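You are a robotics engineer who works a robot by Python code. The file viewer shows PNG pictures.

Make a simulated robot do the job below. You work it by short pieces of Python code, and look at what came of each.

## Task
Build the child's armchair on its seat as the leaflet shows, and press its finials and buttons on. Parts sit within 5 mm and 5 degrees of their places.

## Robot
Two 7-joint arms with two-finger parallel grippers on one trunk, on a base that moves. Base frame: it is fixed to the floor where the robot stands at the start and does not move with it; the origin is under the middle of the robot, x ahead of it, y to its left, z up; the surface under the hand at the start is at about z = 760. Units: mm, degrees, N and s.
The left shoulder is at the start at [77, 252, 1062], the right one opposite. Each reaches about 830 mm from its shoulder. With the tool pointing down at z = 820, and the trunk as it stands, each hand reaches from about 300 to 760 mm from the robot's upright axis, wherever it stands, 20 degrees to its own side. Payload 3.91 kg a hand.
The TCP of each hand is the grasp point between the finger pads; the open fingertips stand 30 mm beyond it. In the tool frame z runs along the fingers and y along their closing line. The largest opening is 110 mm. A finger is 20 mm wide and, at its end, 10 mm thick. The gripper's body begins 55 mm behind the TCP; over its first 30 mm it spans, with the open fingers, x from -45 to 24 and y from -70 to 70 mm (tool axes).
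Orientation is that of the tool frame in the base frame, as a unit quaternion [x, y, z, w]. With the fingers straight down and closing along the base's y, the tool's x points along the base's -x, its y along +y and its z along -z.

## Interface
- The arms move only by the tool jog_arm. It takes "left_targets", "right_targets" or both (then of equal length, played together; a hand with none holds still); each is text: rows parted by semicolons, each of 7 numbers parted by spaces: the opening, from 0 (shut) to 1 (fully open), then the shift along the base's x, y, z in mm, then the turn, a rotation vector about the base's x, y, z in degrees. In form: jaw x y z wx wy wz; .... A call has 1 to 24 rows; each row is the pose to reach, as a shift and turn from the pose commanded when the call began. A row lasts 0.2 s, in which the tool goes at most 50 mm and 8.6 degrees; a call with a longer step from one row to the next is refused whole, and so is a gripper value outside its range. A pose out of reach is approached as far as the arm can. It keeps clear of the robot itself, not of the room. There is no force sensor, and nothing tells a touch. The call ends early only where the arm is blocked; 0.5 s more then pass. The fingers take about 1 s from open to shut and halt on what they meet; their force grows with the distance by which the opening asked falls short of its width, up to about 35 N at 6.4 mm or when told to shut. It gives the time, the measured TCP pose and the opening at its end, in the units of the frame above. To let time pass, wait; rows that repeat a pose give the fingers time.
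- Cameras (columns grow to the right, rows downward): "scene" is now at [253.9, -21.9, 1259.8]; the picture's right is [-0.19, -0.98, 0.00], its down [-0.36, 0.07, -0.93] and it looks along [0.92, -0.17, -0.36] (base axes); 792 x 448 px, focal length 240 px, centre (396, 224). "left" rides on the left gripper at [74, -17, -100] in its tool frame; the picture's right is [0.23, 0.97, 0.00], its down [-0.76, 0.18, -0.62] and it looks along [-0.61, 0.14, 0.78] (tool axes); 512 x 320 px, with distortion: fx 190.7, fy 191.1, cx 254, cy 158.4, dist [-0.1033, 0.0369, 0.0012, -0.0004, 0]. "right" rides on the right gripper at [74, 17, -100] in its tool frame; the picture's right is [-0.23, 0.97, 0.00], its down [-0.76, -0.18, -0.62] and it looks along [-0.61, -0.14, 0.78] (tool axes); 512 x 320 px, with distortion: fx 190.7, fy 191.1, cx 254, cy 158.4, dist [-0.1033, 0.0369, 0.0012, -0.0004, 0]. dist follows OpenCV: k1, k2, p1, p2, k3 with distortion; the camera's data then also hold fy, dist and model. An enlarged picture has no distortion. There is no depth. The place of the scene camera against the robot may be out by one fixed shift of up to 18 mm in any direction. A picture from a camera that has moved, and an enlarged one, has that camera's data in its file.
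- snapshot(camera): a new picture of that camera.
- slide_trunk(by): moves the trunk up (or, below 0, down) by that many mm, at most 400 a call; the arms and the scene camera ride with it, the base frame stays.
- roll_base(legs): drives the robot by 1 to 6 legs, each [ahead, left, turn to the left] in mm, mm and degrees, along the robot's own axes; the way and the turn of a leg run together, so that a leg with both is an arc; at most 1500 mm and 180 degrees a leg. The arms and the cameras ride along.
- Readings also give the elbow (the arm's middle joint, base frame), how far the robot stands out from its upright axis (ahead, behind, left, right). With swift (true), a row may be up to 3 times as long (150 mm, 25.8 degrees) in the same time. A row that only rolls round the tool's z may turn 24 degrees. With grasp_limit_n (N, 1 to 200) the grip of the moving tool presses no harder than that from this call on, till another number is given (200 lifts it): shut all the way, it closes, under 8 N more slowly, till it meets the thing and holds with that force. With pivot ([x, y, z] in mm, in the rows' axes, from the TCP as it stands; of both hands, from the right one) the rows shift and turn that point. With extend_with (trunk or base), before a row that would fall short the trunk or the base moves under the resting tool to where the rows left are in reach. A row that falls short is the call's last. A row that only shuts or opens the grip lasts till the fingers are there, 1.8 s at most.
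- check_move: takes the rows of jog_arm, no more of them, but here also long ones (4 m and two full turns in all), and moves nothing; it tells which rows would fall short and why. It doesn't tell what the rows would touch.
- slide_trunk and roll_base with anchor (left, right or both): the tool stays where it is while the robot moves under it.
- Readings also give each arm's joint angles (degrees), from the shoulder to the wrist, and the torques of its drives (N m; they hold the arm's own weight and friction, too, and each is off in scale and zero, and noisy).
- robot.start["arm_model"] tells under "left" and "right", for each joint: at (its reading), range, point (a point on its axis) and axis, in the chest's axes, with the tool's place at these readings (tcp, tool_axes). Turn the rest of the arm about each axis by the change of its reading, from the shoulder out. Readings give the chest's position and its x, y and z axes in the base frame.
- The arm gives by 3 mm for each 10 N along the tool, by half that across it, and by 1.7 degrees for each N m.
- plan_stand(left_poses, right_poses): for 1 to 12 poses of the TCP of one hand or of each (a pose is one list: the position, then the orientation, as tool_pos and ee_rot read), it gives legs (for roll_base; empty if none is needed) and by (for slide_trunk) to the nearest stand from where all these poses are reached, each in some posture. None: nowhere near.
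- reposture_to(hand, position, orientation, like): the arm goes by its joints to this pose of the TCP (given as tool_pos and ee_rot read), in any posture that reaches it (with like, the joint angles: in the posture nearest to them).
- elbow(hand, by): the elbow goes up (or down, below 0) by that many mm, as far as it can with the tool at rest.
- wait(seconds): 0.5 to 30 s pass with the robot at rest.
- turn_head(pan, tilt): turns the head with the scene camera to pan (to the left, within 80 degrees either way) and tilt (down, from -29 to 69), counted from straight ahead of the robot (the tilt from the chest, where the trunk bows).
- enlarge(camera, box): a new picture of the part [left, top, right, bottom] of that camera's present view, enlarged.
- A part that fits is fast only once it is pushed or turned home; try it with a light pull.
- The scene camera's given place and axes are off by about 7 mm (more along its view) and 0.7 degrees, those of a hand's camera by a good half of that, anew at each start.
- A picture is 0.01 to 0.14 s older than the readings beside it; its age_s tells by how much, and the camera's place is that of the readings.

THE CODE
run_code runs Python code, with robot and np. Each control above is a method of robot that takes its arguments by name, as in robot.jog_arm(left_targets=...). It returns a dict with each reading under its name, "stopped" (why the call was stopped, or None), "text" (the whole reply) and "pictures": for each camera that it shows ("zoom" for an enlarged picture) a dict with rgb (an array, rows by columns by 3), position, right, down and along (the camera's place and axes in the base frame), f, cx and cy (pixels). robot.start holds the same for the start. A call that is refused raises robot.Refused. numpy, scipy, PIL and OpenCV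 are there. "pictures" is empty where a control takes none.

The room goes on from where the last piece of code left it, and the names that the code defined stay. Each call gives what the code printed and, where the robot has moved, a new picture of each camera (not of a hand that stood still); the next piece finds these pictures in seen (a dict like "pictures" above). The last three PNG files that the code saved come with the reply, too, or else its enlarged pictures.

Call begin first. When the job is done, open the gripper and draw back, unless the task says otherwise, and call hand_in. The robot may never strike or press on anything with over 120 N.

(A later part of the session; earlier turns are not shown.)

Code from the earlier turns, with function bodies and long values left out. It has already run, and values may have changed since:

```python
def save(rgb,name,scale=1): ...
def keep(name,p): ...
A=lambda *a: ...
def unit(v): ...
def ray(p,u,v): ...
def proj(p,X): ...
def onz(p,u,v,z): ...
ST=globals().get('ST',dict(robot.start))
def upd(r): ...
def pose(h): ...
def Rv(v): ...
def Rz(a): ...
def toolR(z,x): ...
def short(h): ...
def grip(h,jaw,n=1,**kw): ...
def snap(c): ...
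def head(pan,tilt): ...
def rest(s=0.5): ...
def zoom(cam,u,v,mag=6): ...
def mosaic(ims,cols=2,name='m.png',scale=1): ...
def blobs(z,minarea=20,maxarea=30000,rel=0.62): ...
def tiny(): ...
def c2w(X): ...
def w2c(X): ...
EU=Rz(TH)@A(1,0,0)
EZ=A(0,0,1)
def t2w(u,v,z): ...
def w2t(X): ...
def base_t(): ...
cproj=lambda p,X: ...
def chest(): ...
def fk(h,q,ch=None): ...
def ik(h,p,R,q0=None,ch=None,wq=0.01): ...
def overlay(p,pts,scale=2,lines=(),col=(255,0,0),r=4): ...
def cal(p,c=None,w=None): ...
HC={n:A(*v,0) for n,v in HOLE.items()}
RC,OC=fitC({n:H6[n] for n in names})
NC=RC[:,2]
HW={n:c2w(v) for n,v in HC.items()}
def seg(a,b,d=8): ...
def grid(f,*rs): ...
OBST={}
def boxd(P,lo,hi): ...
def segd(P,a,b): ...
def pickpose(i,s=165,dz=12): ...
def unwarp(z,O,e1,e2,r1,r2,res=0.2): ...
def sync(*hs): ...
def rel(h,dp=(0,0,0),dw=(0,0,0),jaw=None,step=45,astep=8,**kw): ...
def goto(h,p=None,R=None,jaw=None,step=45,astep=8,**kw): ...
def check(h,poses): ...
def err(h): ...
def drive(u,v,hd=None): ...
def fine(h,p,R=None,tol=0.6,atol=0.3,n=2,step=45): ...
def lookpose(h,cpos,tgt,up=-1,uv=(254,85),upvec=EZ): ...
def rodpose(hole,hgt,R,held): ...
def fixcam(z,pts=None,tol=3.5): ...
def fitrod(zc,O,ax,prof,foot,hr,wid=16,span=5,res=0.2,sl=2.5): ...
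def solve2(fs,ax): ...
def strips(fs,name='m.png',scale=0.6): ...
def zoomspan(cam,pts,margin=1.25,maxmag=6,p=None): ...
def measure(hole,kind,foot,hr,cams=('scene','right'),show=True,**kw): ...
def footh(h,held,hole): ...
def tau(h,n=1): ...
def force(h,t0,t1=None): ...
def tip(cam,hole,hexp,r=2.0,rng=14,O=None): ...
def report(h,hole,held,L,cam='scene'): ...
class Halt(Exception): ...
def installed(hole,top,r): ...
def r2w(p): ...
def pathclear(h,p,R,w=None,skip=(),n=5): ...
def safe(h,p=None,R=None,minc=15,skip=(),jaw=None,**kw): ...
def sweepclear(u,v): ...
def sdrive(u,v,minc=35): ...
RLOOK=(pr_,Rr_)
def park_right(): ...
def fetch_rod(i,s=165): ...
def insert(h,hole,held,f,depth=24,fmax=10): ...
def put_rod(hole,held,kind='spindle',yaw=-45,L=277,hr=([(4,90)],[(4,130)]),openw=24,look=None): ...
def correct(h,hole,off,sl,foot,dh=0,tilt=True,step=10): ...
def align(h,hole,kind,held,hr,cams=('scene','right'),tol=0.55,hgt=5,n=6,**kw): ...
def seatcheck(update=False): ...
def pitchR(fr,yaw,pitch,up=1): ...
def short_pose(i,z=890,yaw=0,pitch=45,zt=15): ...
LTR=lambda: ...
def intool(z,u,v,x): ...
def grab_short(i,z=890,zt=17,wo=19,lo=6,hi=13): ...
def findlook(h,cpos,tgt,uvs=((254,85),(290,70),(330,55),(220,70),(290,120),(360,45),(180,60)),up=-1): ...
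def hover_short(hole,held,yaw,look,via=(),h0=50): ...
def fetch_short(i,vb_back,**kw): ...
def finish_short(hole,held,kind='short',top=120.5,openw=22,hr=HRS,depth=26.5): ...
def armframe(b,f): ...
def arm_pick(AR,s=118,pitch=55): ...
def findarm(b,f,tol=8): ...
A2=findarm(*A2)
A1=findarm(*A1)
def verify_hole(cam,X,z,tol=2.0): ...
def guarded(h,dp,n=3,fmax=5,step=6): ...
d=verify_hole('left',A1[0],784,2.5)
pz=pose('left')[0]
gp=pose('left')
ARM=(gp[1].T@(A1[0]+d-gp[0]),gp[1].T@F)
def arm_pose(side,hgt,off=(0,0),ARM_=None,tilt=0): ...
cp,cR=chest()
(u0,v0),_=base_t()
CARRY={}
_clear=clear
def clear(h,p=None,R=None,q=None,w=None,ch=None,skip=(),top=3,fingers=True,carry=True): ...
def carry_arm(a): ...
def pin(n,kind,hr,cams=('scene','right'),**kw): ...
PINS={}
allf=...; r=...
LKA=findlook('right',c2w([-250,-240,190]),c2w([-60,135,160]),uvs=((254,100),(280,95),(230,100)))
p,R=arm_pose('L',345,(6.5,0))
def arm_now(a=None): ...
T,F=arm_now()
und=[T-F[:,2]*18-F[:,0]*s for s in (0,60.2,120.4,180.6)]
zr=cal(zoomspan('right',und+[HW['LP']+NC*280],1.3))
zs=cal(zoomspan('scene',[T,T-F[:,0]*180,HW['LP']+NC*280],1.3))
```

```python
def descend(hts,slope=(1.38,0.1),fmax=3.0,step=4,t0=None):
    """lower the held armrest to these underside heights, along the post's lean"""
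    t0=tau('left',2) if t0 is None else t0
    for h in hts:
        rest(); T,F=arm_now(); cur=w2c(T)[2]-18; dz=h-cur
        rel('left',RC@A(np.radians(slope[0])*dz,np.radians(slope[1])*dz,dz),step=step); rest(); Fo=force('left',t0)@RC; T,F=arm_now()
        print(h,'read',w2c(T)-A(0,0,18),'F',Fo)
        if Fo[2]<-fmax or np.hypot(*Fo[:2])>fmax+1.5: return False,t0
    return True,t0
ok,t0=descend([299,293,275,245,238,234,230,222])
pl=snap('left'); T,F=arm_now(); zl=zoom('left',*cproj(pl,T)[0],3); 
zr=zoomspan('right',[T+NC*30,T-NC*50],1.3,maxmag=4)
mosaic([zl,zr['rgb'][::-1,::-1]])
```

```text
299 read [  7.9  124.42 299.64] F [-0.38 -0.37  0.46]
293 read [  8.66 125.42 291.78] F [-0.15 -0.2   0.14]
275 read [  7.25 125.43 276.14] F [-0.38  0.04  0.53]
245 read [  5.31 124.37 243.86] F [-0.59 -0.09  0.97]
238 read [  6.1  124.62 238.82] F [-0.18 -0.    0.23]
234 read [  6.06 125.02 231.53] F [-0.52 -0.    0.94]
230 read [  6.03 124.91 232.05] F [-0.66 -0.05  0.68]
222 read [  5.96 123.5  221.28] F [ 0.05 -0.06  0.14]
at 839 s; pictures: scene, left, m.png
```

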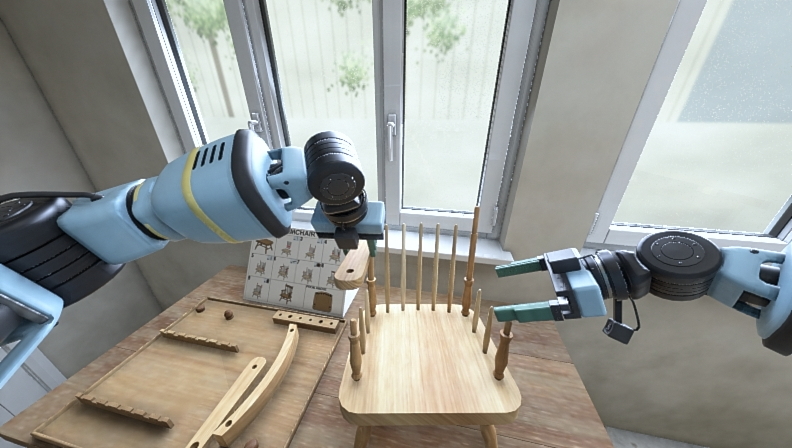

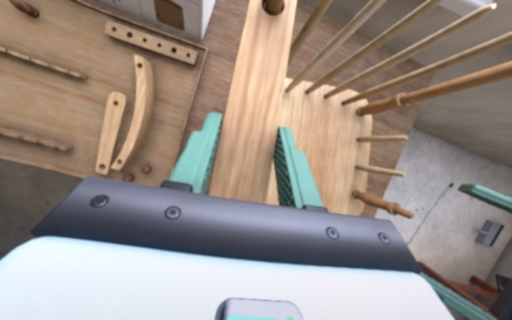

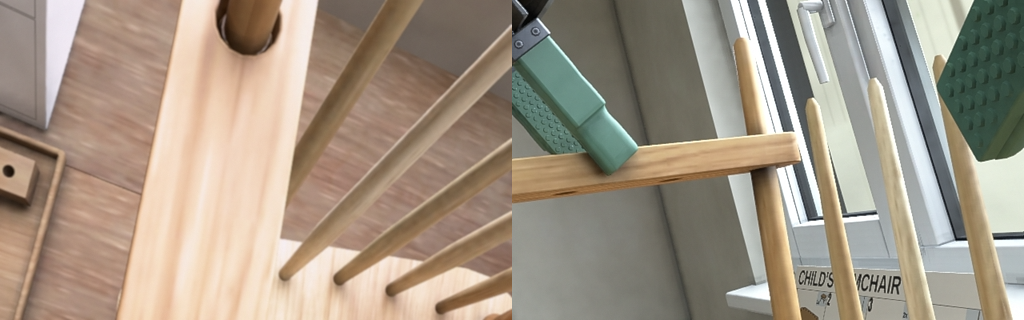

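```python
ok,t0=descend([195,170,148],slope=(1.7,0.1),step=6)
def front_check(side):
    T,F=arm_now(); Tf=T-F[:,0]*180.4
    z=cal(zoomspan('scene',[Tf+NC*12,HW[side+'A']+NC*100],1.4)); q=proj(z,Tf)[0]; bl=blobs(z,rel=0.7)
    if bl:
        b=min(bl,key=lambda b:np.hypot(b['u']-q[0],b['v']-q[1])); O,D=ray(z,b['u'],b['v']); X=O+D*((Tf-O)@NC)/(D@NC); print('front hole read',w2c(Tf)-HC[side+'A'],'seen',w2c(X)-HC[side+'A'])
    return z,Tf
z,Tf=front_check('L')
T,F=arm_now(); und=[T-F[:,2]*18-F[:,0]*s for s in (0,60.2,120.4,180.6)]
zr=cal(zoomspan('right',und+[HW['LA']+NC*100,T],1.3))
save(overlay(z,[Tf],1,[seg(HW['LA'],HW['LA']+NC*170)]),'a.png'); save(overlay(zr,und,2.5)[::-1,::-1].copy(),'b.png')
```

```text
195 read [  5.5  124.7  194.69] F [-0.96  0.21  0.72]
170 read [  4.97 123.79 170.15] F [-1.27  0.14  1.01]
148 read [  3.68 124.81 147.23] F [-1.38  0.5   1.05]
front hole read [  3.88  -0.54 165.23] seen [  4.91   0.6  165.23]
at 846 s; pictures: scene, left, a.png, b.png
```

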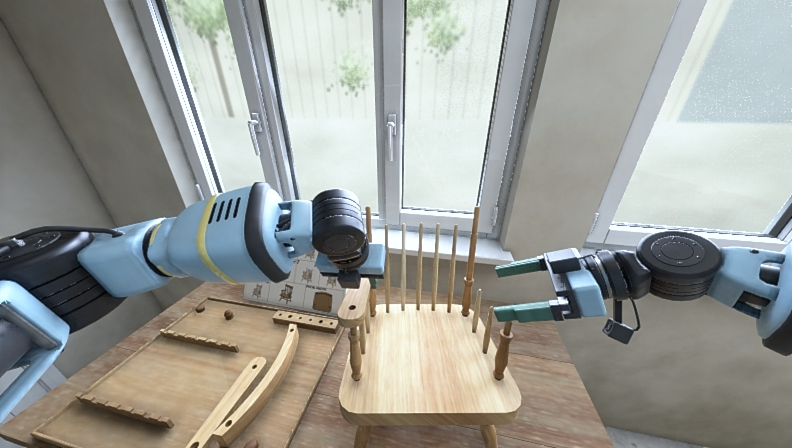

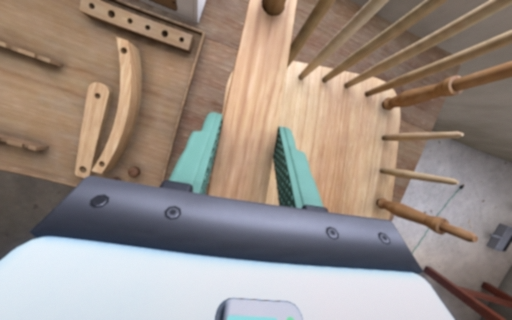

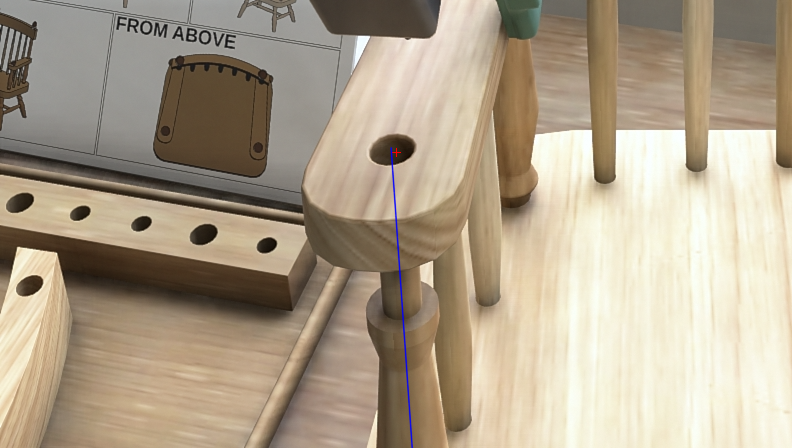

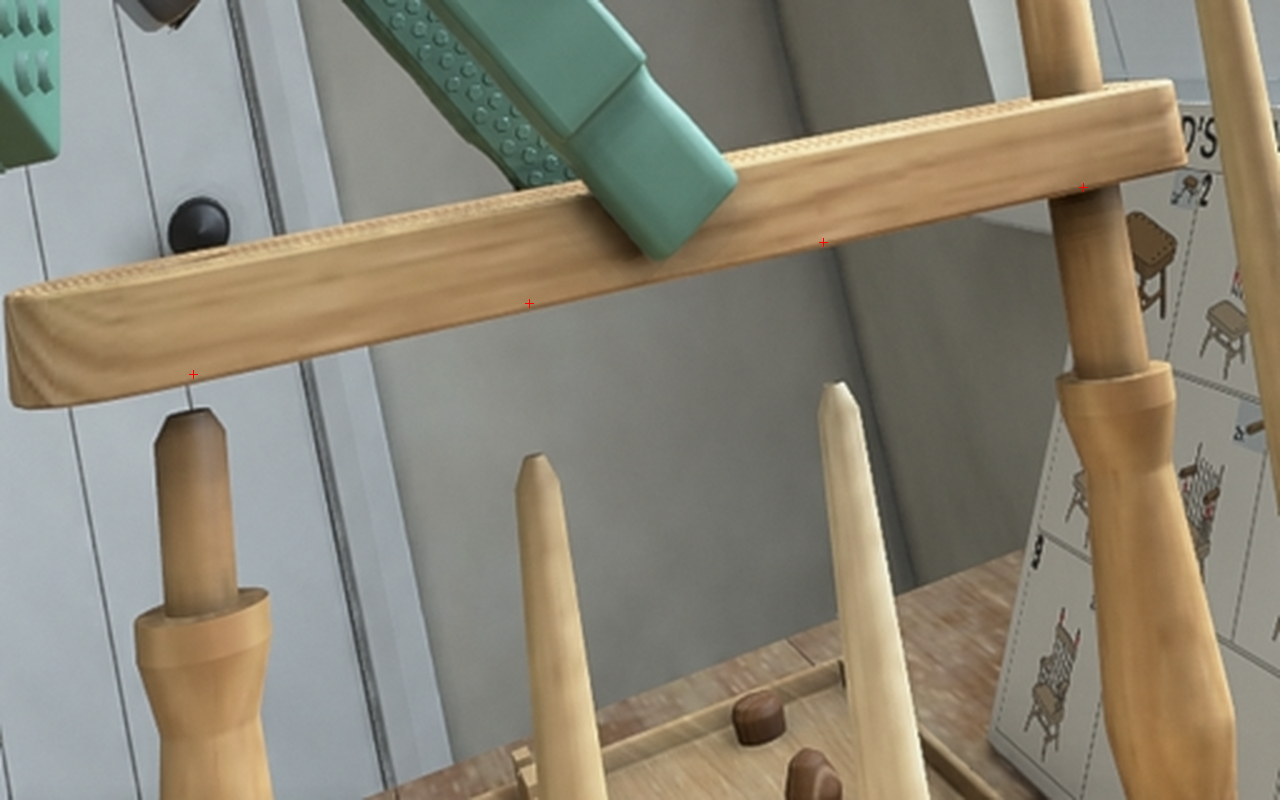

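```python
rel('left',RC@A(-2,0,0)); rest(); t0=tau('left',2)
ok,t0=descend([139,134,125,120,116,112,109.5],slope=(0.8,0),step=2.5,t0=t0,fmax=3.5)
T,F=arm_now(); und=[T-F[:,2]*18-F[:,0]*s for s in (0,60.2,120.4,180.6)]
zr=cal(zoomspan('right',und+[HW['LA']+NC*90,T+NC*20],1.3)); save(overlay(zr,und,2.5)[::-1,::-1].copy(),'b.png')
```

```text
139 read [  2.37 123.64 138.24] F [ 0.09  0.29 -0.14]
134 read [  1.98 124.25 135.97] F [-0.37  0.28  0.4 ]
125 read [  2.72 123.68 124.89] F [-0.45  0.21  0.3 ]
120 read [  1.07 124.02 118.78] F [-0.5   0.42  0.44]
116 read [  0.47 124.48 116.  ] F [-0.6   0.28  0.34]
112 read [  1.71 125.22 111.81] F [-0.72  0.43  0.65]
109.5 read [  0.17 123.34 110.95] F [-0.38  0.35 -2.66]
at 860 s; pictures: scene, left, b.png
```

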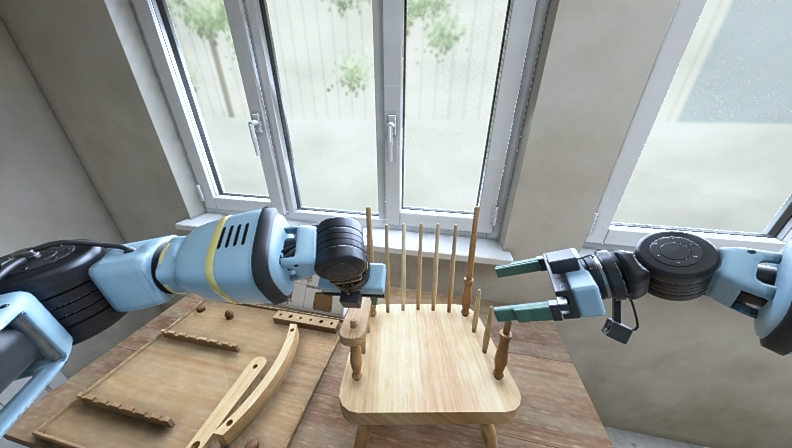

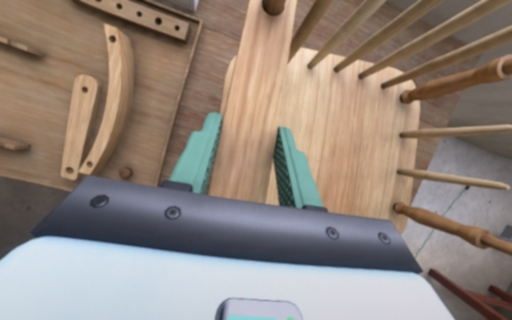

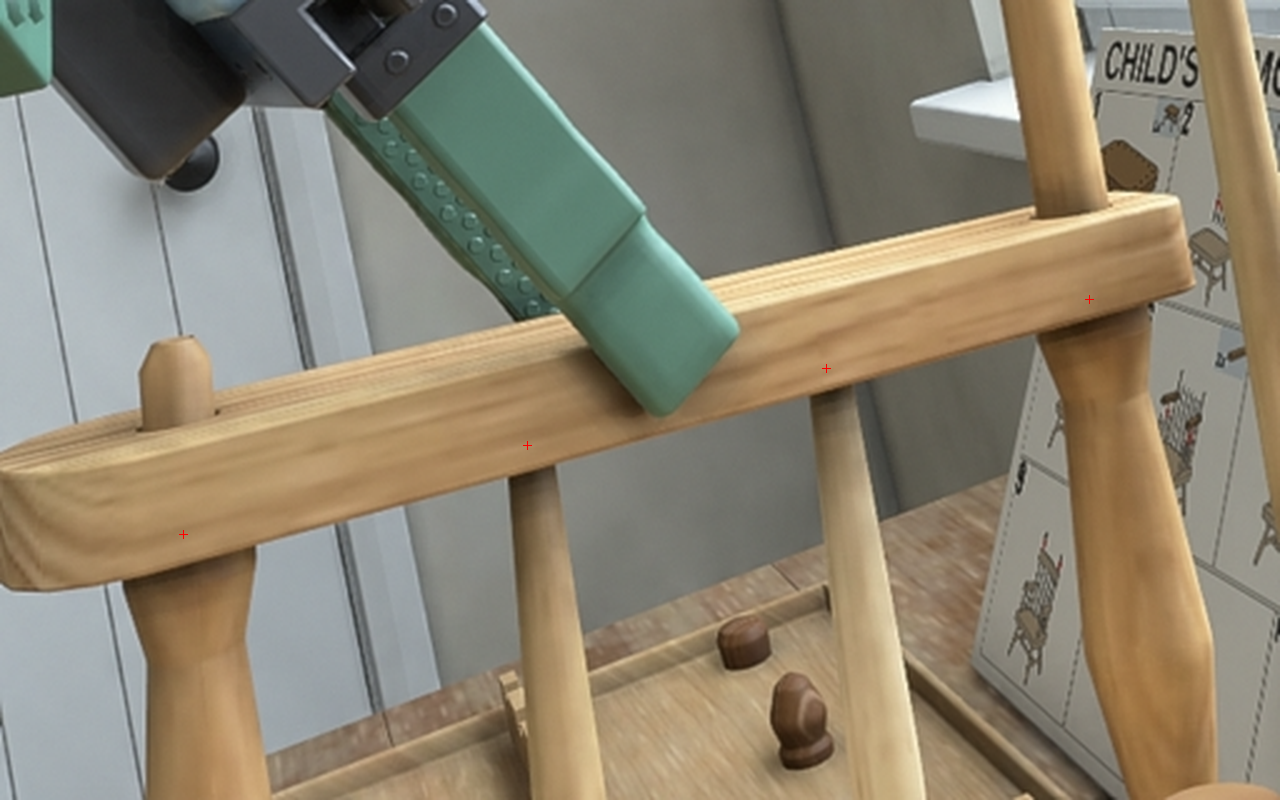

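```python
rel('left',-NC*3,step=1.5); rest(); print(force('left',t0)@RC,w2c(arm_now()[0]))
rel('left',NC*3,step=2); grip('left',62/110); rest(); CARRY.pop('left')
rel('left',NC*30,step=8); rel('left',NC*50-RC[:,0]*20,step=20)
def add_arm(s_):
    x=unit(HW[s_+'P']-HW[s_+'A']); y=np.cross(NC,x)
    OBST['arm'+s_]=(np.array([HW[s_+'P']+NC*119+x*a+y*b for a in np.arange(-200,12,7) for b in (-13,0,13)]),10)
add_arm('L')
safe('left',r2w([430,260,1260])); safe('right',r2w([330,-470,1280]),RLOOK[1]); rest()
z=zoomspan('scene',[HW['LA'],HW['LP']+NC*160,HW['LA']+NC*150],1.3); save(z['rgb'],'a.png')
sdrive(80,60)
r=upd(robot.slide_trunk(by=-130)); sync(); print(ST['chest position'],short('left'),short('right'))
p,R=arm_pick(A2,s=112)
for q0 in ([130,40,-100,100,110,-110,70],[150,30,-120,90,130,-100,70]):
    q,e=ik('left',p,R,q0); print(q.round(),e,clear('left',p,R,q,w=53),w2t(fk('left',q)[2][3]))
```

```text
[ 0.39 -0.16 -9.34] [  1.05 126.11 128.94]
base (array([78.59, 58.5 ]), -19.8) None head pan, tilt: [10.1, 24.9]
[143.8, 10.4, 1115.0] left p=[ 591.   130.4 1127.4] z=[ 0.46 -0.12 -0.88] x=[ 0.85 -0.2   0.48] w=61.6 q=[120.0, 54.4, -49.8, 129.0, 86.7, -115.0, -106.4] elbow=[533.3, 409.6, 1127.2] right p=[ 252.  -522.1 1149.1] z=[ 0.45  0.58 -0.68] x=[-0.47 -0.49 -0.73] w=110.1 q=[26.9, 75.9, 50.7, 103.4, 130.5, -109.7, -36.3] elbow=[-22.0, -548.1, 1048.8]
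[ 108.   26. -100.   80.  111.  -95.   52.] 0.0014219889163017915 [(2, 'body', 'crest'), (8, 'finger', 'table'), (191, 'wrist', 'leaflet')] [ 451.4   431.44 1040.59]
[ 121.   21. -120.   80.  125.  -84.   46.] 0.001228760879184578 [(2, 'body', 'crest'), (8, 'finger', 'table'), (191, 'wrist', 'leaflet')] [ 464.75  412.33 1097.85]
at 876 s; pictures: scene, right, left, a.png
```

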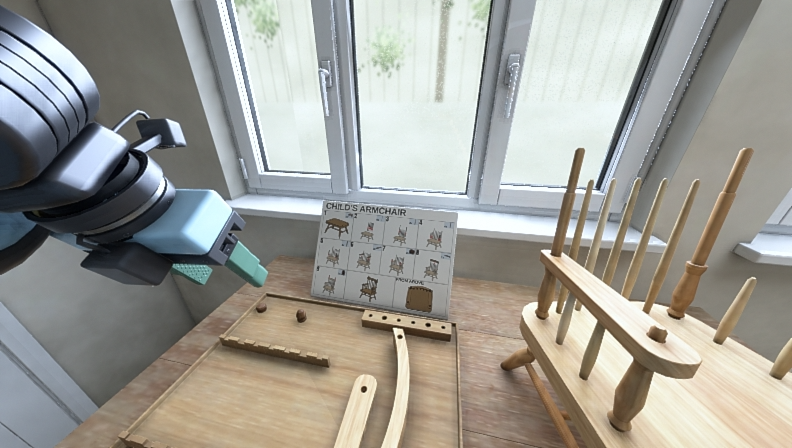

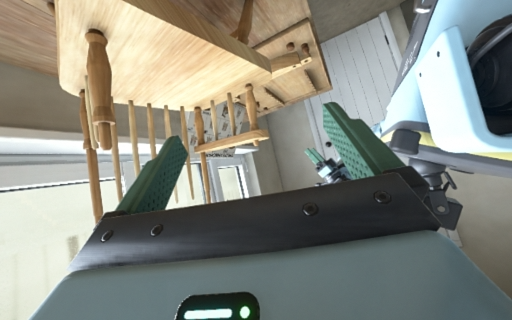

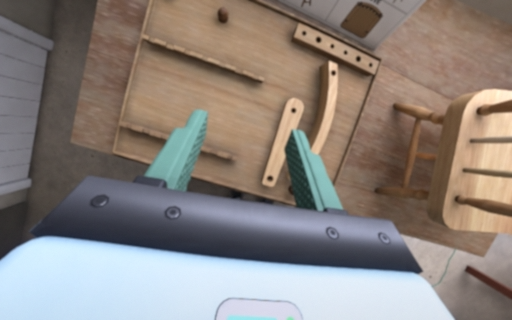

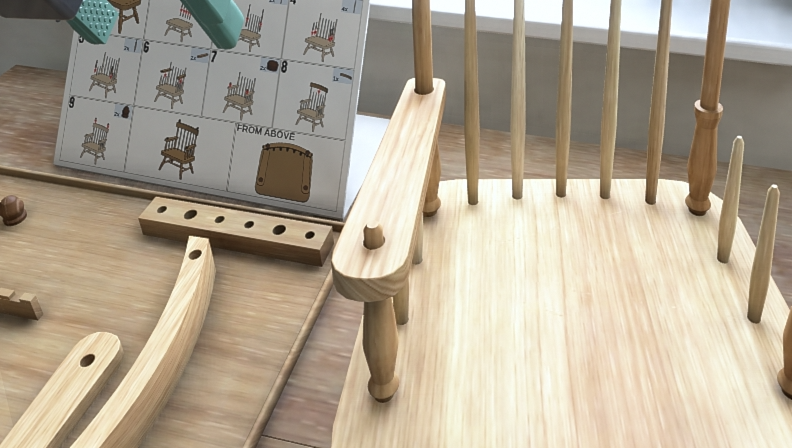

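```python
head(5,50); rest(); A2=findarm(*A2,tol=40)
RB=toolR([0,0,-1],EU)
safe('left',t2w(580,330,1000),RB); safe('left',t2w(580,300,980),Rz(90)@RB); safe('left',t2w(580,260,960),Rz(178)@RB); print(short('left'))
p,R=arm_pick(A2,s=112,pitch=58); print(clear('left',p,R,w=53))
safe('left',p+A(0,0,110),R,jaw=53/110); safe('left',p+A(0,0,28),R,step=25); print(fine('left',p+A(0,0,28),R,tol=1.2,n=1)); print(short('left'))
d=verify_hole('left',A2[0],784,2.5)
pz=pose('left')[0]; guarded('left',p+d-pz-A(0,0,0.5),3)
grip('left',0); rest(); gp=pose('left'); print(short('left'),err('left'),gp[0]-p)
F=armframe(*A2); ARM=(gp[1].T@(A2[0]+d-gp[0]),gp[1].T@F); print(ARM)
rel('left',[0,0,25],step=8); rel('left',[0,0,110],step=25); rest(); carry_arm(ARM)
tiny()
```

```text
arm [422.18 207.07 784.  ] [602.46 205.7  784.  ] 180.2844815911568
left p=[632.9  42.5 959. ] z=[-0. -0. -1.] x=[-0.93  0.38  0.  ] w=61.6 q=[117.6, 42.0, -80.2, 104.7, 91.2, -98.5, 60.1] elbow=[562.6, 343.6, 1102.9]
[(6, 'body', 'crest'), (8, 'finger', 'table'), (202, 'wrist', 'leaflet')]
(array([-0.45,  1.48, -2.96]), array([ 0.05, -0.12, -0.01]))
left p=[573.    6.6 829.7] z=[-0.5   0.19 -0.85] x=[-0.79  0.3   0.53] w=52.6 q=[109.6, 28.0, -94.6, 85.1, 108.6, -97.8, 56.7] elbow=[573.8, 259.6, 1048.1]
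Traceback (most recent call last):
  File "code78", line 7, in <module>
    d=verify_hole('left',A2[0],784,2.5)
  File "code70", line 4, in verify_hole
    if not g: raise Halt('hole not seen')
              ^^^^^^^^^^^^^^^^^^^^^^^^^^^
Halt: hole not seen
at 889 s; pictures: scene, left, 1689_zoom.png, 1690_zoom.png, 1705_zoom.png
```

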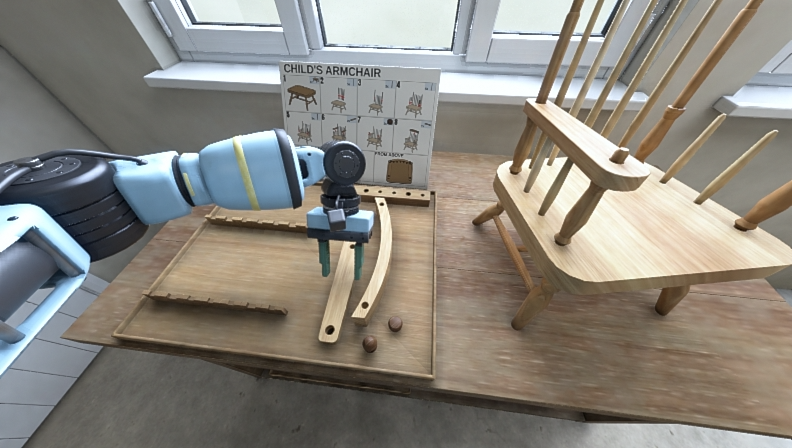

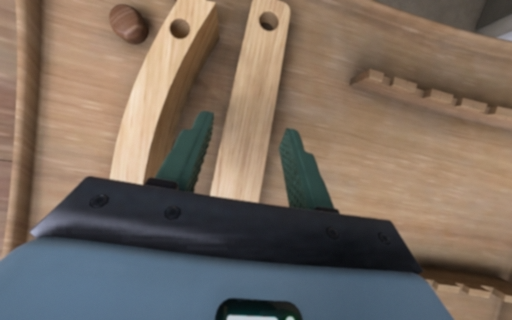

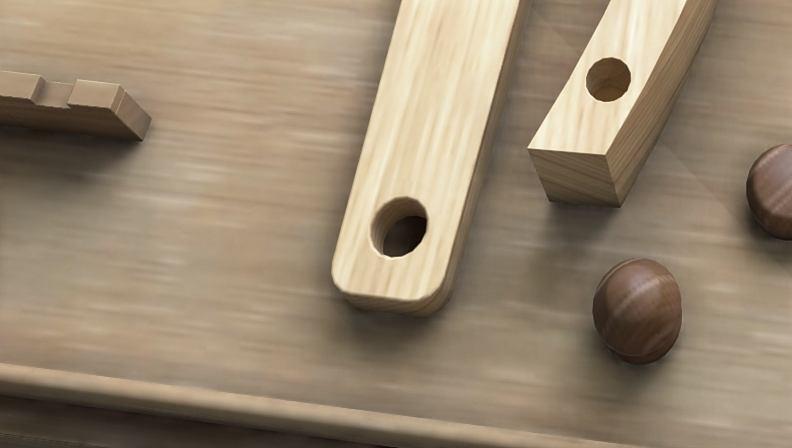

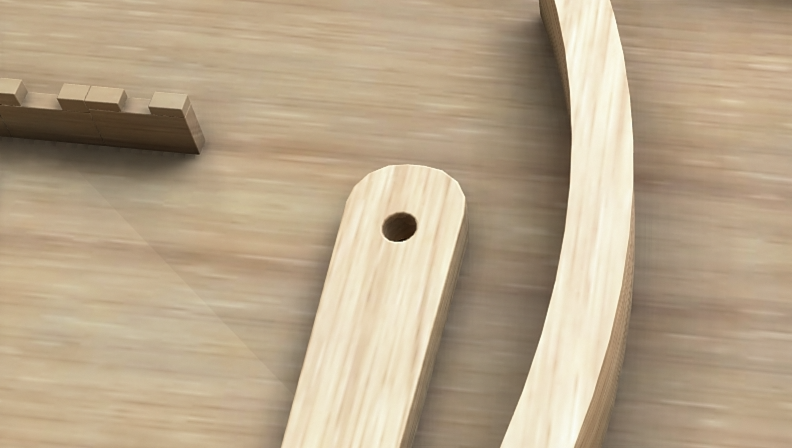

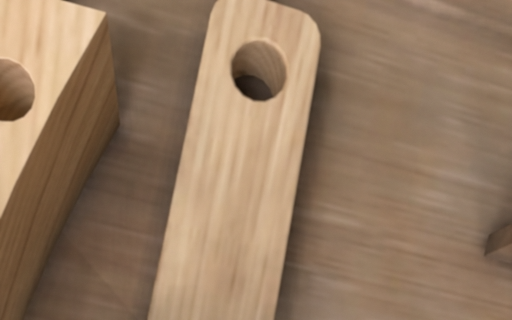

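```python
pl=snap('left'); z=cal(zoom('left',*cproj(pl,A2[0])[0],3)); print(proj(z,A2[0]))
d=onz(z,259,69.5,784)-A2[0]; print(w2t(d)); verify_hole('scene',A2[0],784,1.0)
assert np.linalg.norm(d)<3
pz=pose('left')[0]; guarded('left',p+d-pz-A(0,0,0.0),3)
grip('left',0); rest(); gp=pose('left'); print(short('left'),err('left'),gp[0]-p)
F=armframe(*A2); ARM=(gp[1].T@(A2[0]+d-gp[0]),gp[1].T@F); print(ARM)
rel('left',[0,0,25],step=8); rel('left',[0,0,110],step=25); rest(); carry_arm(ARM)
tiny()
```

```text
[[255.4  66.1]]
[0.64 1.24 0.  ]
hole seen off by [-0.13  0.12  0.  ]
left p=[574.5   9.8 797.3] z=[-0.5   0.19 -0.85] x=[-0.79  0.3   0.53] w=41.1 q=[106.6, 27.6, -95.4, 83.2, 106.0, -95.9, 54.8] elbow=[571.7, 255.4, 1030.9] (array([ 0.73, -0.8 , -0.42]), array([ 0.13,  0.21, -0.04])) [ 1.95  1.72 -1.44]
(array([88.29, -1.09, 71.13]), array([[ 0.85, -0.  ,  0.53],
       [-0.  , -1.  ,  0.  ],
       [ 0.53, -0.  , -0.85]]))
at 895 s; pictures: scene, left, t.png
```

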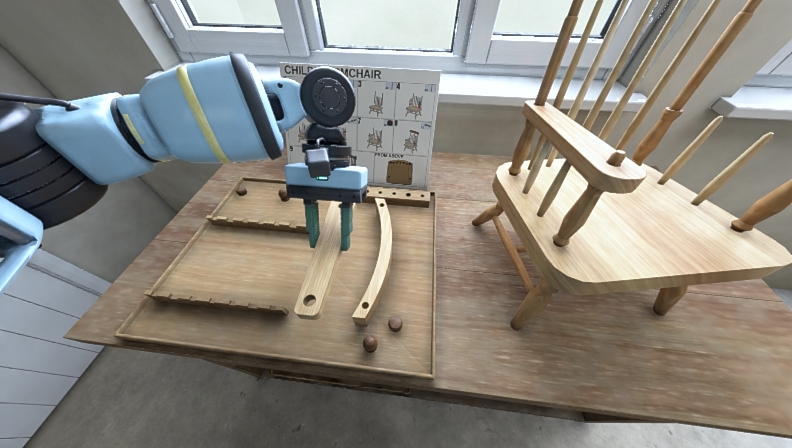

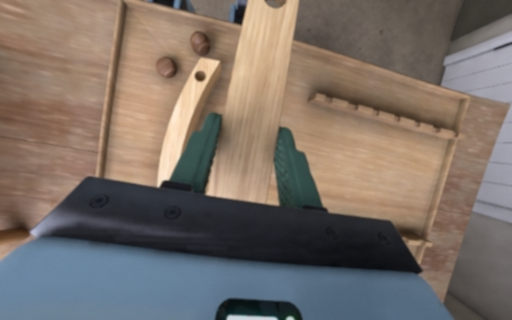

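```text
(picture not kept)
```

```python
print(safe('left',t2w(570,290,1000),Rz(178)@RB)); print(safe('left',t2w(570,300,1000),Rz(90)@RB)); print(safe('left',t2w(570,320,1020),Rz(0)@RB))
print(safe('left',t2w(520,330,1120),arm_pose('R',300)[1])); print(short('left'))
r=upd(robot.slide_trunk(by=130)); sync(); print(r['stopped'],ST['chest position'])
safe('left',t2w(500,310,1260),arm_pose('R',300)[1]); print(short('left'),short('right'))
print(sweepclear(80,-560))
sdrive(80,-560); head(10,25); rest()
tiny()
```

```text
(112, 'held', 'crest')
(149, 'held', 'table')
(154, 'held', 'table')
(241, 'held', 'table')
left p=[ 602.3  129.7 1118. ] z=[ 0.44 -0.02 -0.9 ] x=[ 0.89 -0.07  0.44] w=41.1 q=[136.9, 57.3, -76.2, 126.8, 89.2, -105.2, -97.6] elbow=[514.1, 427.7, 1188.6]
None [83.2, 32.0, 1258.9]
left p=[ 574.7  115.9 1261.5] z=[ 0.44 -0.03 -0.9 ] x=[ 0.89 -0.08  0.45] w=41.1 q=[104.9, 48.5, -65.5, 118.6, 81.1, -111.4, -100.9] elbow=[487.9, 401.0, 1298.2] right p=[ 251.3 -521.  1278.1] z=[ 0.45  0.58 -0.68] x=[-0.46 -0.5  -0.73] w=110.1 q=[35.5, 72.0, 18.5, 96.6, 121.0, -109.5, -39.5] elbow=[-29.9, -537.5, 1187.5]
(105, 'held', 'in_LP', 'left')
base (array([  82.97, -565.01]), -20.0) None head pan, tilt: [4.9, 49.9]
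at 915 s; pictures: scene, right, left, t.png
```

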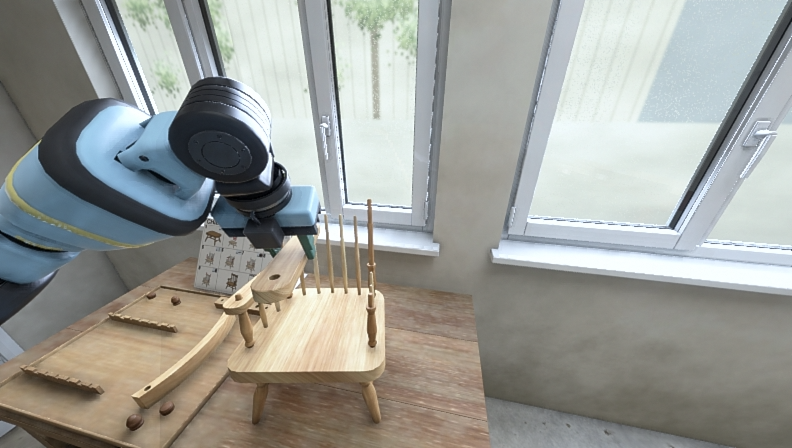

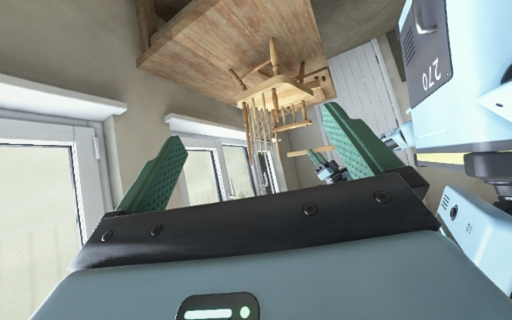

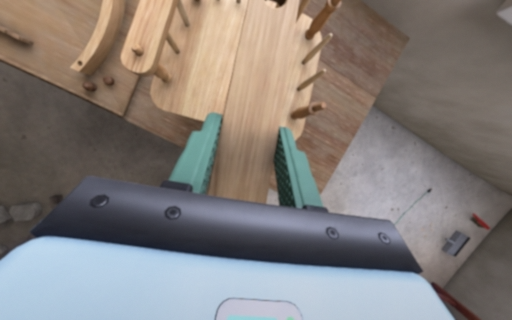

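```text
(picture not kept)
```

```python
LKB=findlook('right',c2w([-190,-520,190]),c2w([-70,-132,160]),uvs=((254,100),(280,95),(230,100),(300,90)))
safe('right',*LKB); rest()
off,sl,fs=pin('RP','post',[[(150,295)],[(20,295)]]); PINS['RP']=(off,sl); print('tip',(off+sl*300)@RC); allf=list(fs)
for n,kind,r in (('RA','apost',[(20,135)]),):
    off,sl,fs=pin(n,kind,[r,r]); PINS[n]=(off,sl); allf+=fs; print('   at 130:',(off+sl*130)@RC)
strips(allf,scale=0.45)
p,R=arm_pose('R',340,(6.5,0))
print(check('left',[(p,R),(p-NC*230,R)]))
print(safe('left',p-RC[:,0]*50+RC[:,1]*30,R)); print(safe('left',p,R,step=25)); goto('left',p-NC*24,step=15); rest(); print(short('left'))
T,F=arm_now(); print(w2c(T),F.T@RC)
und=[T-F[:,2]*18-F[:,0]*s for s in (0,60.2,120.4,180.6)]
zr=cal(zoomspan('right',und+[HW['RP']+NC*270],1.3)); zs=cal(zoomspan('scene',[T,T-F[:,0]*180,HW['RP']+NC*220],1.3))
save(overlay(zr,und,2.5)[::-1,::-1].copy(),'a.png'); save(overlay(zs,[T,T-F[:,0]*180.6],1.3),'b.png')
```

```text
look (254, 100) [ 686.9  -660.29 1165.72] [ 75.  15. -28.  53.  94. -89. -61.]
RP foot~-24.0: at foot [-2.79 -0.2   0.  ] tilt(deg) [ 1.44  0.03 -0.  ] [(10.04, -0.15, 0, 0.0), (6.45, 0.15, 0, 0.0)]
tip [ 4.73 -0.03 -0.  ]
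RA foot~-24.0: at foot [-1.87 -0.25 -0.  ] tilt(deg) [0.27 0.06 0.  ] [(12.78, 0, 0, 0.0), (8.87, 0.15, 0, 0.0)]
   at 130: [-1.25 -0.11  0.  ]
every row is in reach
(47, 'held', 'in_RP')
(31, 'held', 'in_RP')
left p=[ 512.  -597.4 1292.7] z=[ 0.45 -0.02 -0.9 ] x=[ 0.89 -0.07  0.45] w=41.1 q=[116.4, 20.8, -84.4, 65.2, 77.4, -95.4, -122.5] elbow=[286.5, -338.0, 1360.2]
[   6.72 -124.39  332.37] [[ 1.    0.08  0.01]
 [-0.08  1.    0.  ]
 [-0.01 -0.    1.  ]]
at 924 s; pictures: scene, right, left, m.png, a.png, b.png
```

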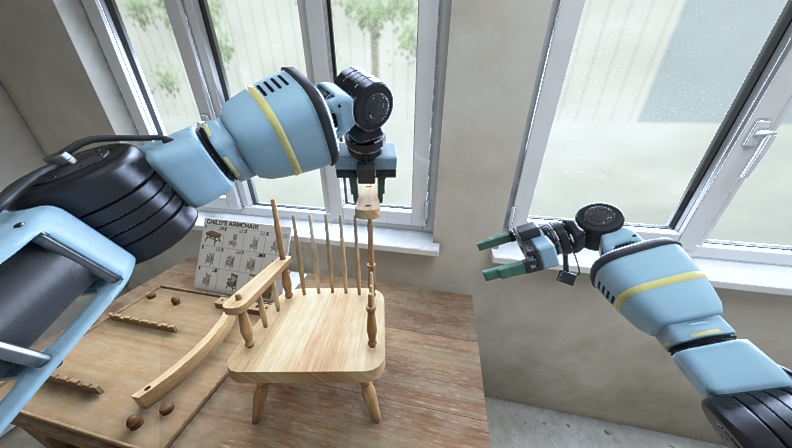

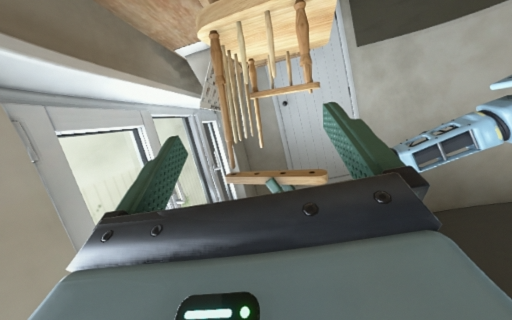

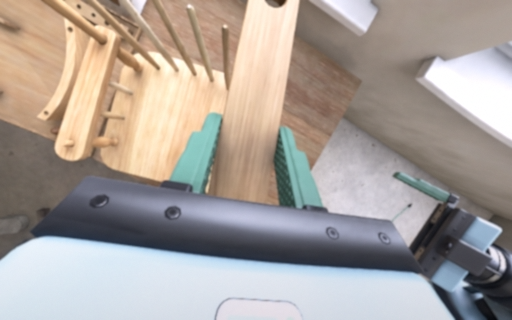

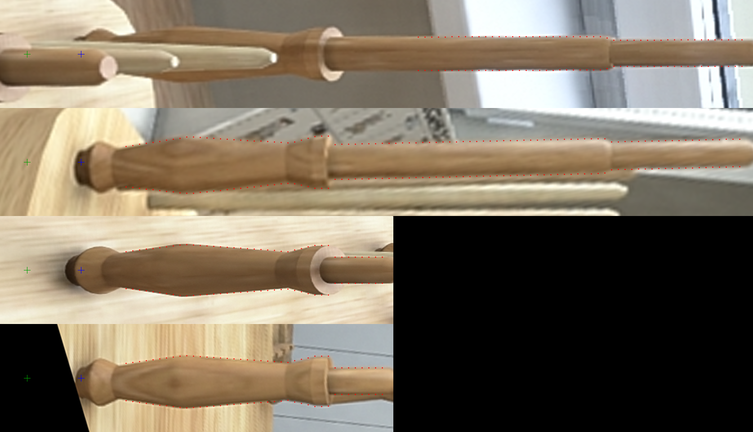

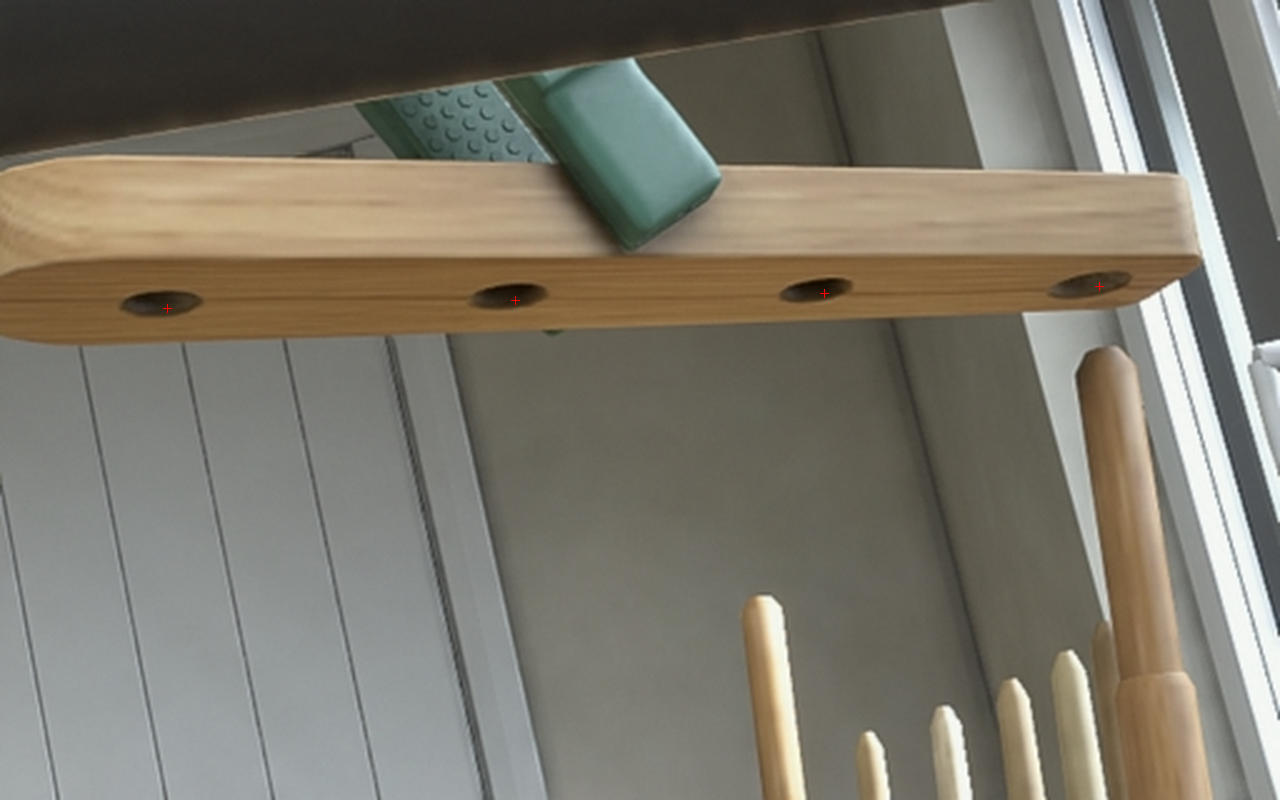

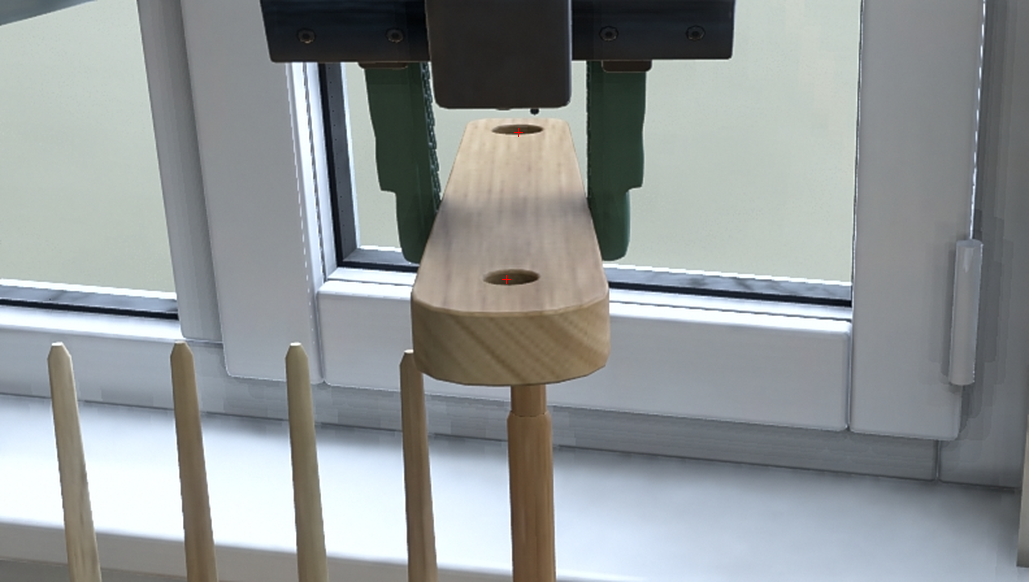

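```python
rel('left',RC@A(0.3,-0.6,0))
ok,t0=descend([299,293,275,245,238,234,230,222],slope=(1.4,0))
if ok:
    ok,t0=descend([195,170,148],slope=(1.7,0),step=6,t0=t0)
    z,Tf=front_check('R')
    T,F=arm_now(); und=[T-F[:,2]*18-F[:,0]*s for s in (0,60.2,120.4,180.6)]
    zr=cal(zoomspan('right',und+[HW['RA']+NC*100,T],1.3))
    save(overlay(z,[Tf],1,[seg(HW['RA'],HW['RA']+NC*170)]),'a.png'); save(overlay(zr,und,2)[::-1,::-1].copy(),'b.png')
```

```text
299 read [   5.94 -125.16  300.71] F [0.1  0.35 0.07]
293 read [   4.97 -124.23  292.96] F [-0.43  0.18  0.73]
275 read [   5.83 -125.    275.26] F [-0.45 -0.14  0.8 ]
245 read [   5.18 -124.41  244.62] F [-0.54  0.17  0.66]
238 read [   4.45 -124.54  238.21] F [-0.38  0.39  0.55]
234 read [   3.85 -123.9   233.42] F [-0.68  0.07  1.02]
230 read [   4.25 -124.59  230.65] F [-0.48  0.35  0.75]
222 read [   5.64 -125.14  221.14] F [-0.77 -0.05  0.73]
195 read [   3.76 -124.68  194.19] F [-0.78 -0.08  0.87]
170 read [   3.01 -124.27  171.59] F [-1.17  0.32  1.33]
148 read [   0.78 -124.34  147.03] F [-1.38  0.05  1.26]
front hole read [  1.09  -0.25 164.06] seen [  1.46  -0.89 164.06]
at 948 s; pictures: scene, left, a.png, b.png
```

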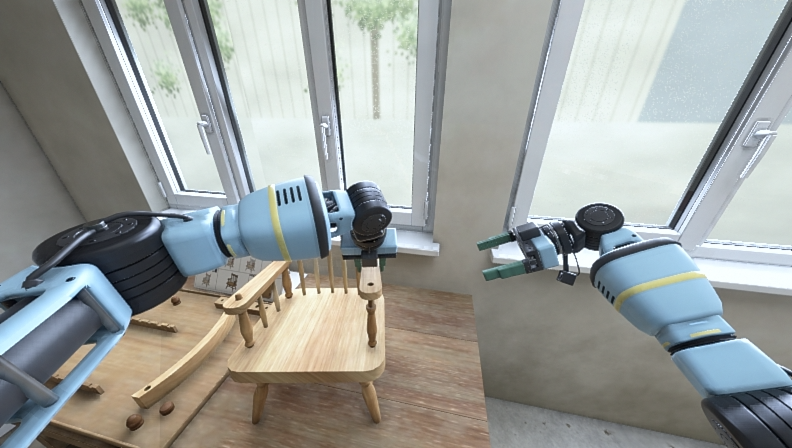

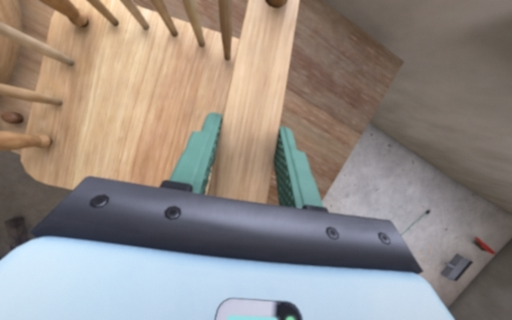

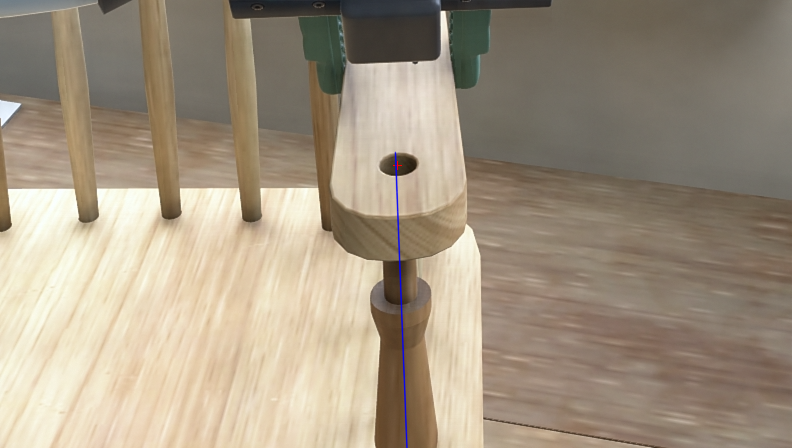

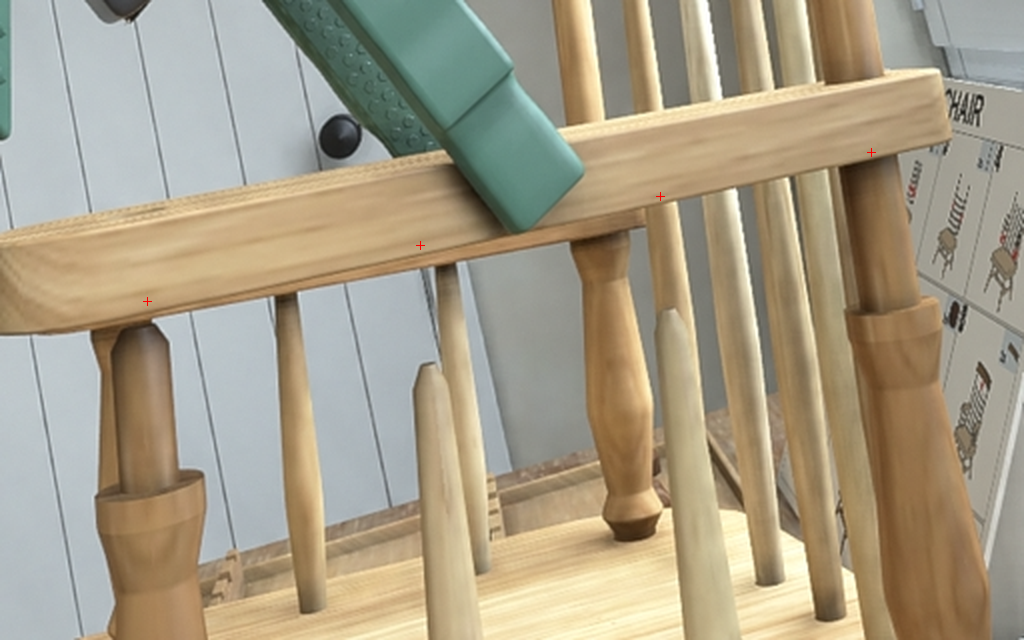

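```python
rel('left',RC@A(-0.3,0.3,0)); rest(); t0=tau('left',2)
ok,t0=descend([139,134,125,120,116,112,109.5],slope=(0.5,0),step=2.5,t0=t0,fmax=3.5)
T,F=arm_now(); und=[T-F[:,2]*18-F[:,0]*s for s in (0,60.2,120.4,180.6)]
zr=cal(zoomspan('right',und+[HW['RA']+NC*90,T+NC*20],1.3)); save(overlay(zr,und,2)[::-1,::-1].copy(),'b.png')
```

```text
139 read [   0.17 -124.27  139.02] F [-0.12 -0.17  0.5 ]
134 read [   1.58 -124.23  134.24] F [ 0.21 -0.13  0.06]
125 read [   2.29 -124.68  125.27] F [-0.08  0.2   0.26]
120 read [   0.31 -124.27  120.24] F [-0.51  0.32  0.81]
116 read [   1.95 -124.52  113.67] F [-0.24 -0.14  0.28]
112 read [   2.89 -123.46  113.77] F [-0.28  0.08  0.25]
109.5 read [   0.79 -123.14  110.2 ] F [ 0.13 -0.07 -3.25]
at 962 s; pictures: scene, left, b.png
```

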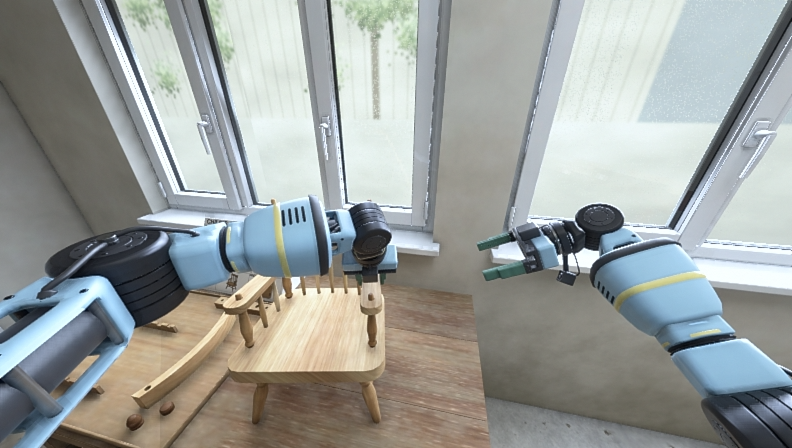

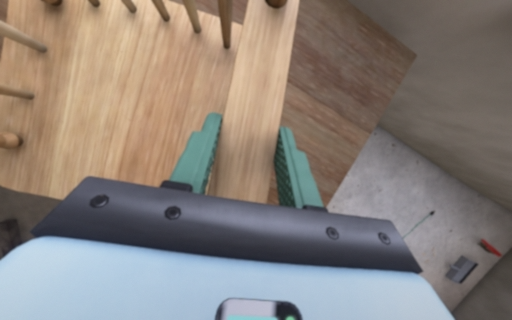

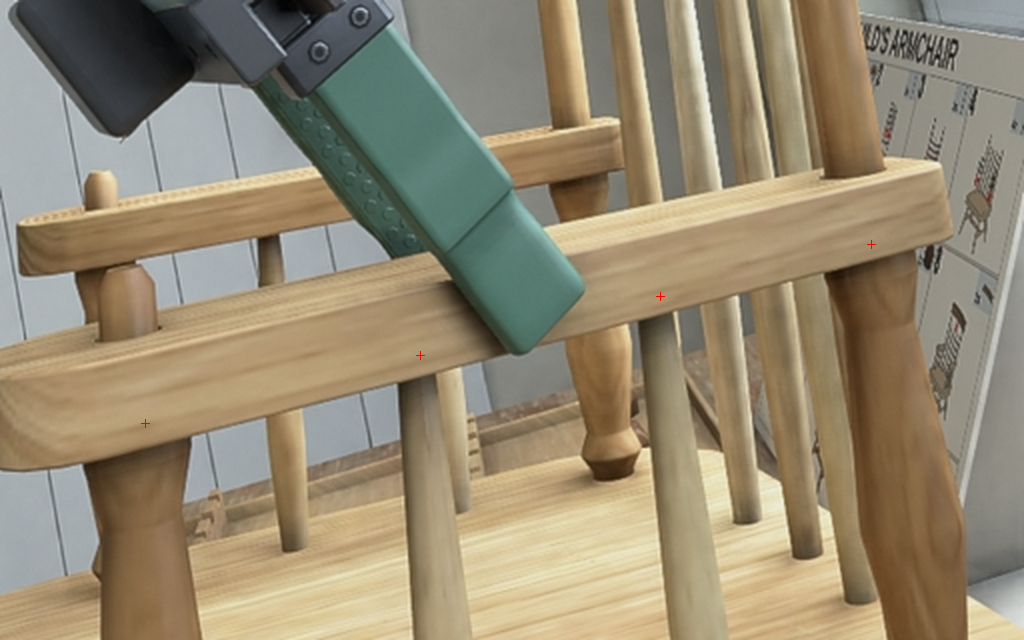

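```python
rel('left',-NC*3,step=1.5); rest(); print(force('left',t0)@RC,w2c(arm_now()[0]))
rel('left',NC*3,step=2); grip('left',62/110); rest(); CARRY.pop('left')
rel('left',NC*30,step=8); rel('left',NC*50-RC[:,0]*20,step=20); add_arm('R')
safe('left',r2w([430,260,1260])); safe('right',r2w([310,-490,1280]),RLOOK[1]); rest()
sdrive(80,200)
r=upd(robot.slide_trunk(by=-150)); sync(); print(ST['chest position'],short('left'),short('right'))
safe('left',t2w(560,560,1080),RB); head(0,50); rest()
CAPS={'f1':t2w(404,131,766),'b1':t2w(441,91,766),'f2':t2w(755,432,766),'b2':t2w(765,563,766)}
p=snap('scene'); zs_={n:keep('cap_s_'+n,zoom('scene',*cproj(p,X+EZ*12)[0],8)) for n,X in CAPS.items()}
mosaic([overlay(cal(z),[CAPS[n]],1) for n,z in zs_.items()],2,scale=0.8)
```

```text
[ 0.82 -0.74 -8.74] [   0.91 -124.33  128.82]
base (array([ 77.14, 199.03]), -19.8) None head pan, tilt: [10.1, 25.1]
[188.8, 140.8, 1105.5] left p=[ 632.4  256.6 1109.9] z=[ 0.44 -0.02 -0.9 ] x=[ 0.89 -0.07  0.44] w=62.0 q=[128.6, 52.9, -61.5, 127.8, 88.8, -115.0, -94.6] elbow=[577.3, 537.1, 1142.2] right p=[ 265.7 -410.3 1128.4] z=[ 0.45  0.58 -0.68] x=[-0.46 -0.5  -0.73] w=110.1 q=[20.8, 73.0, 59.9, 101.2, 129.6, -115.3, -39.3] elbow=[15.3, -411.6, 1025.6]
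at 986 s; pictures: scene, right, left, m.png
```

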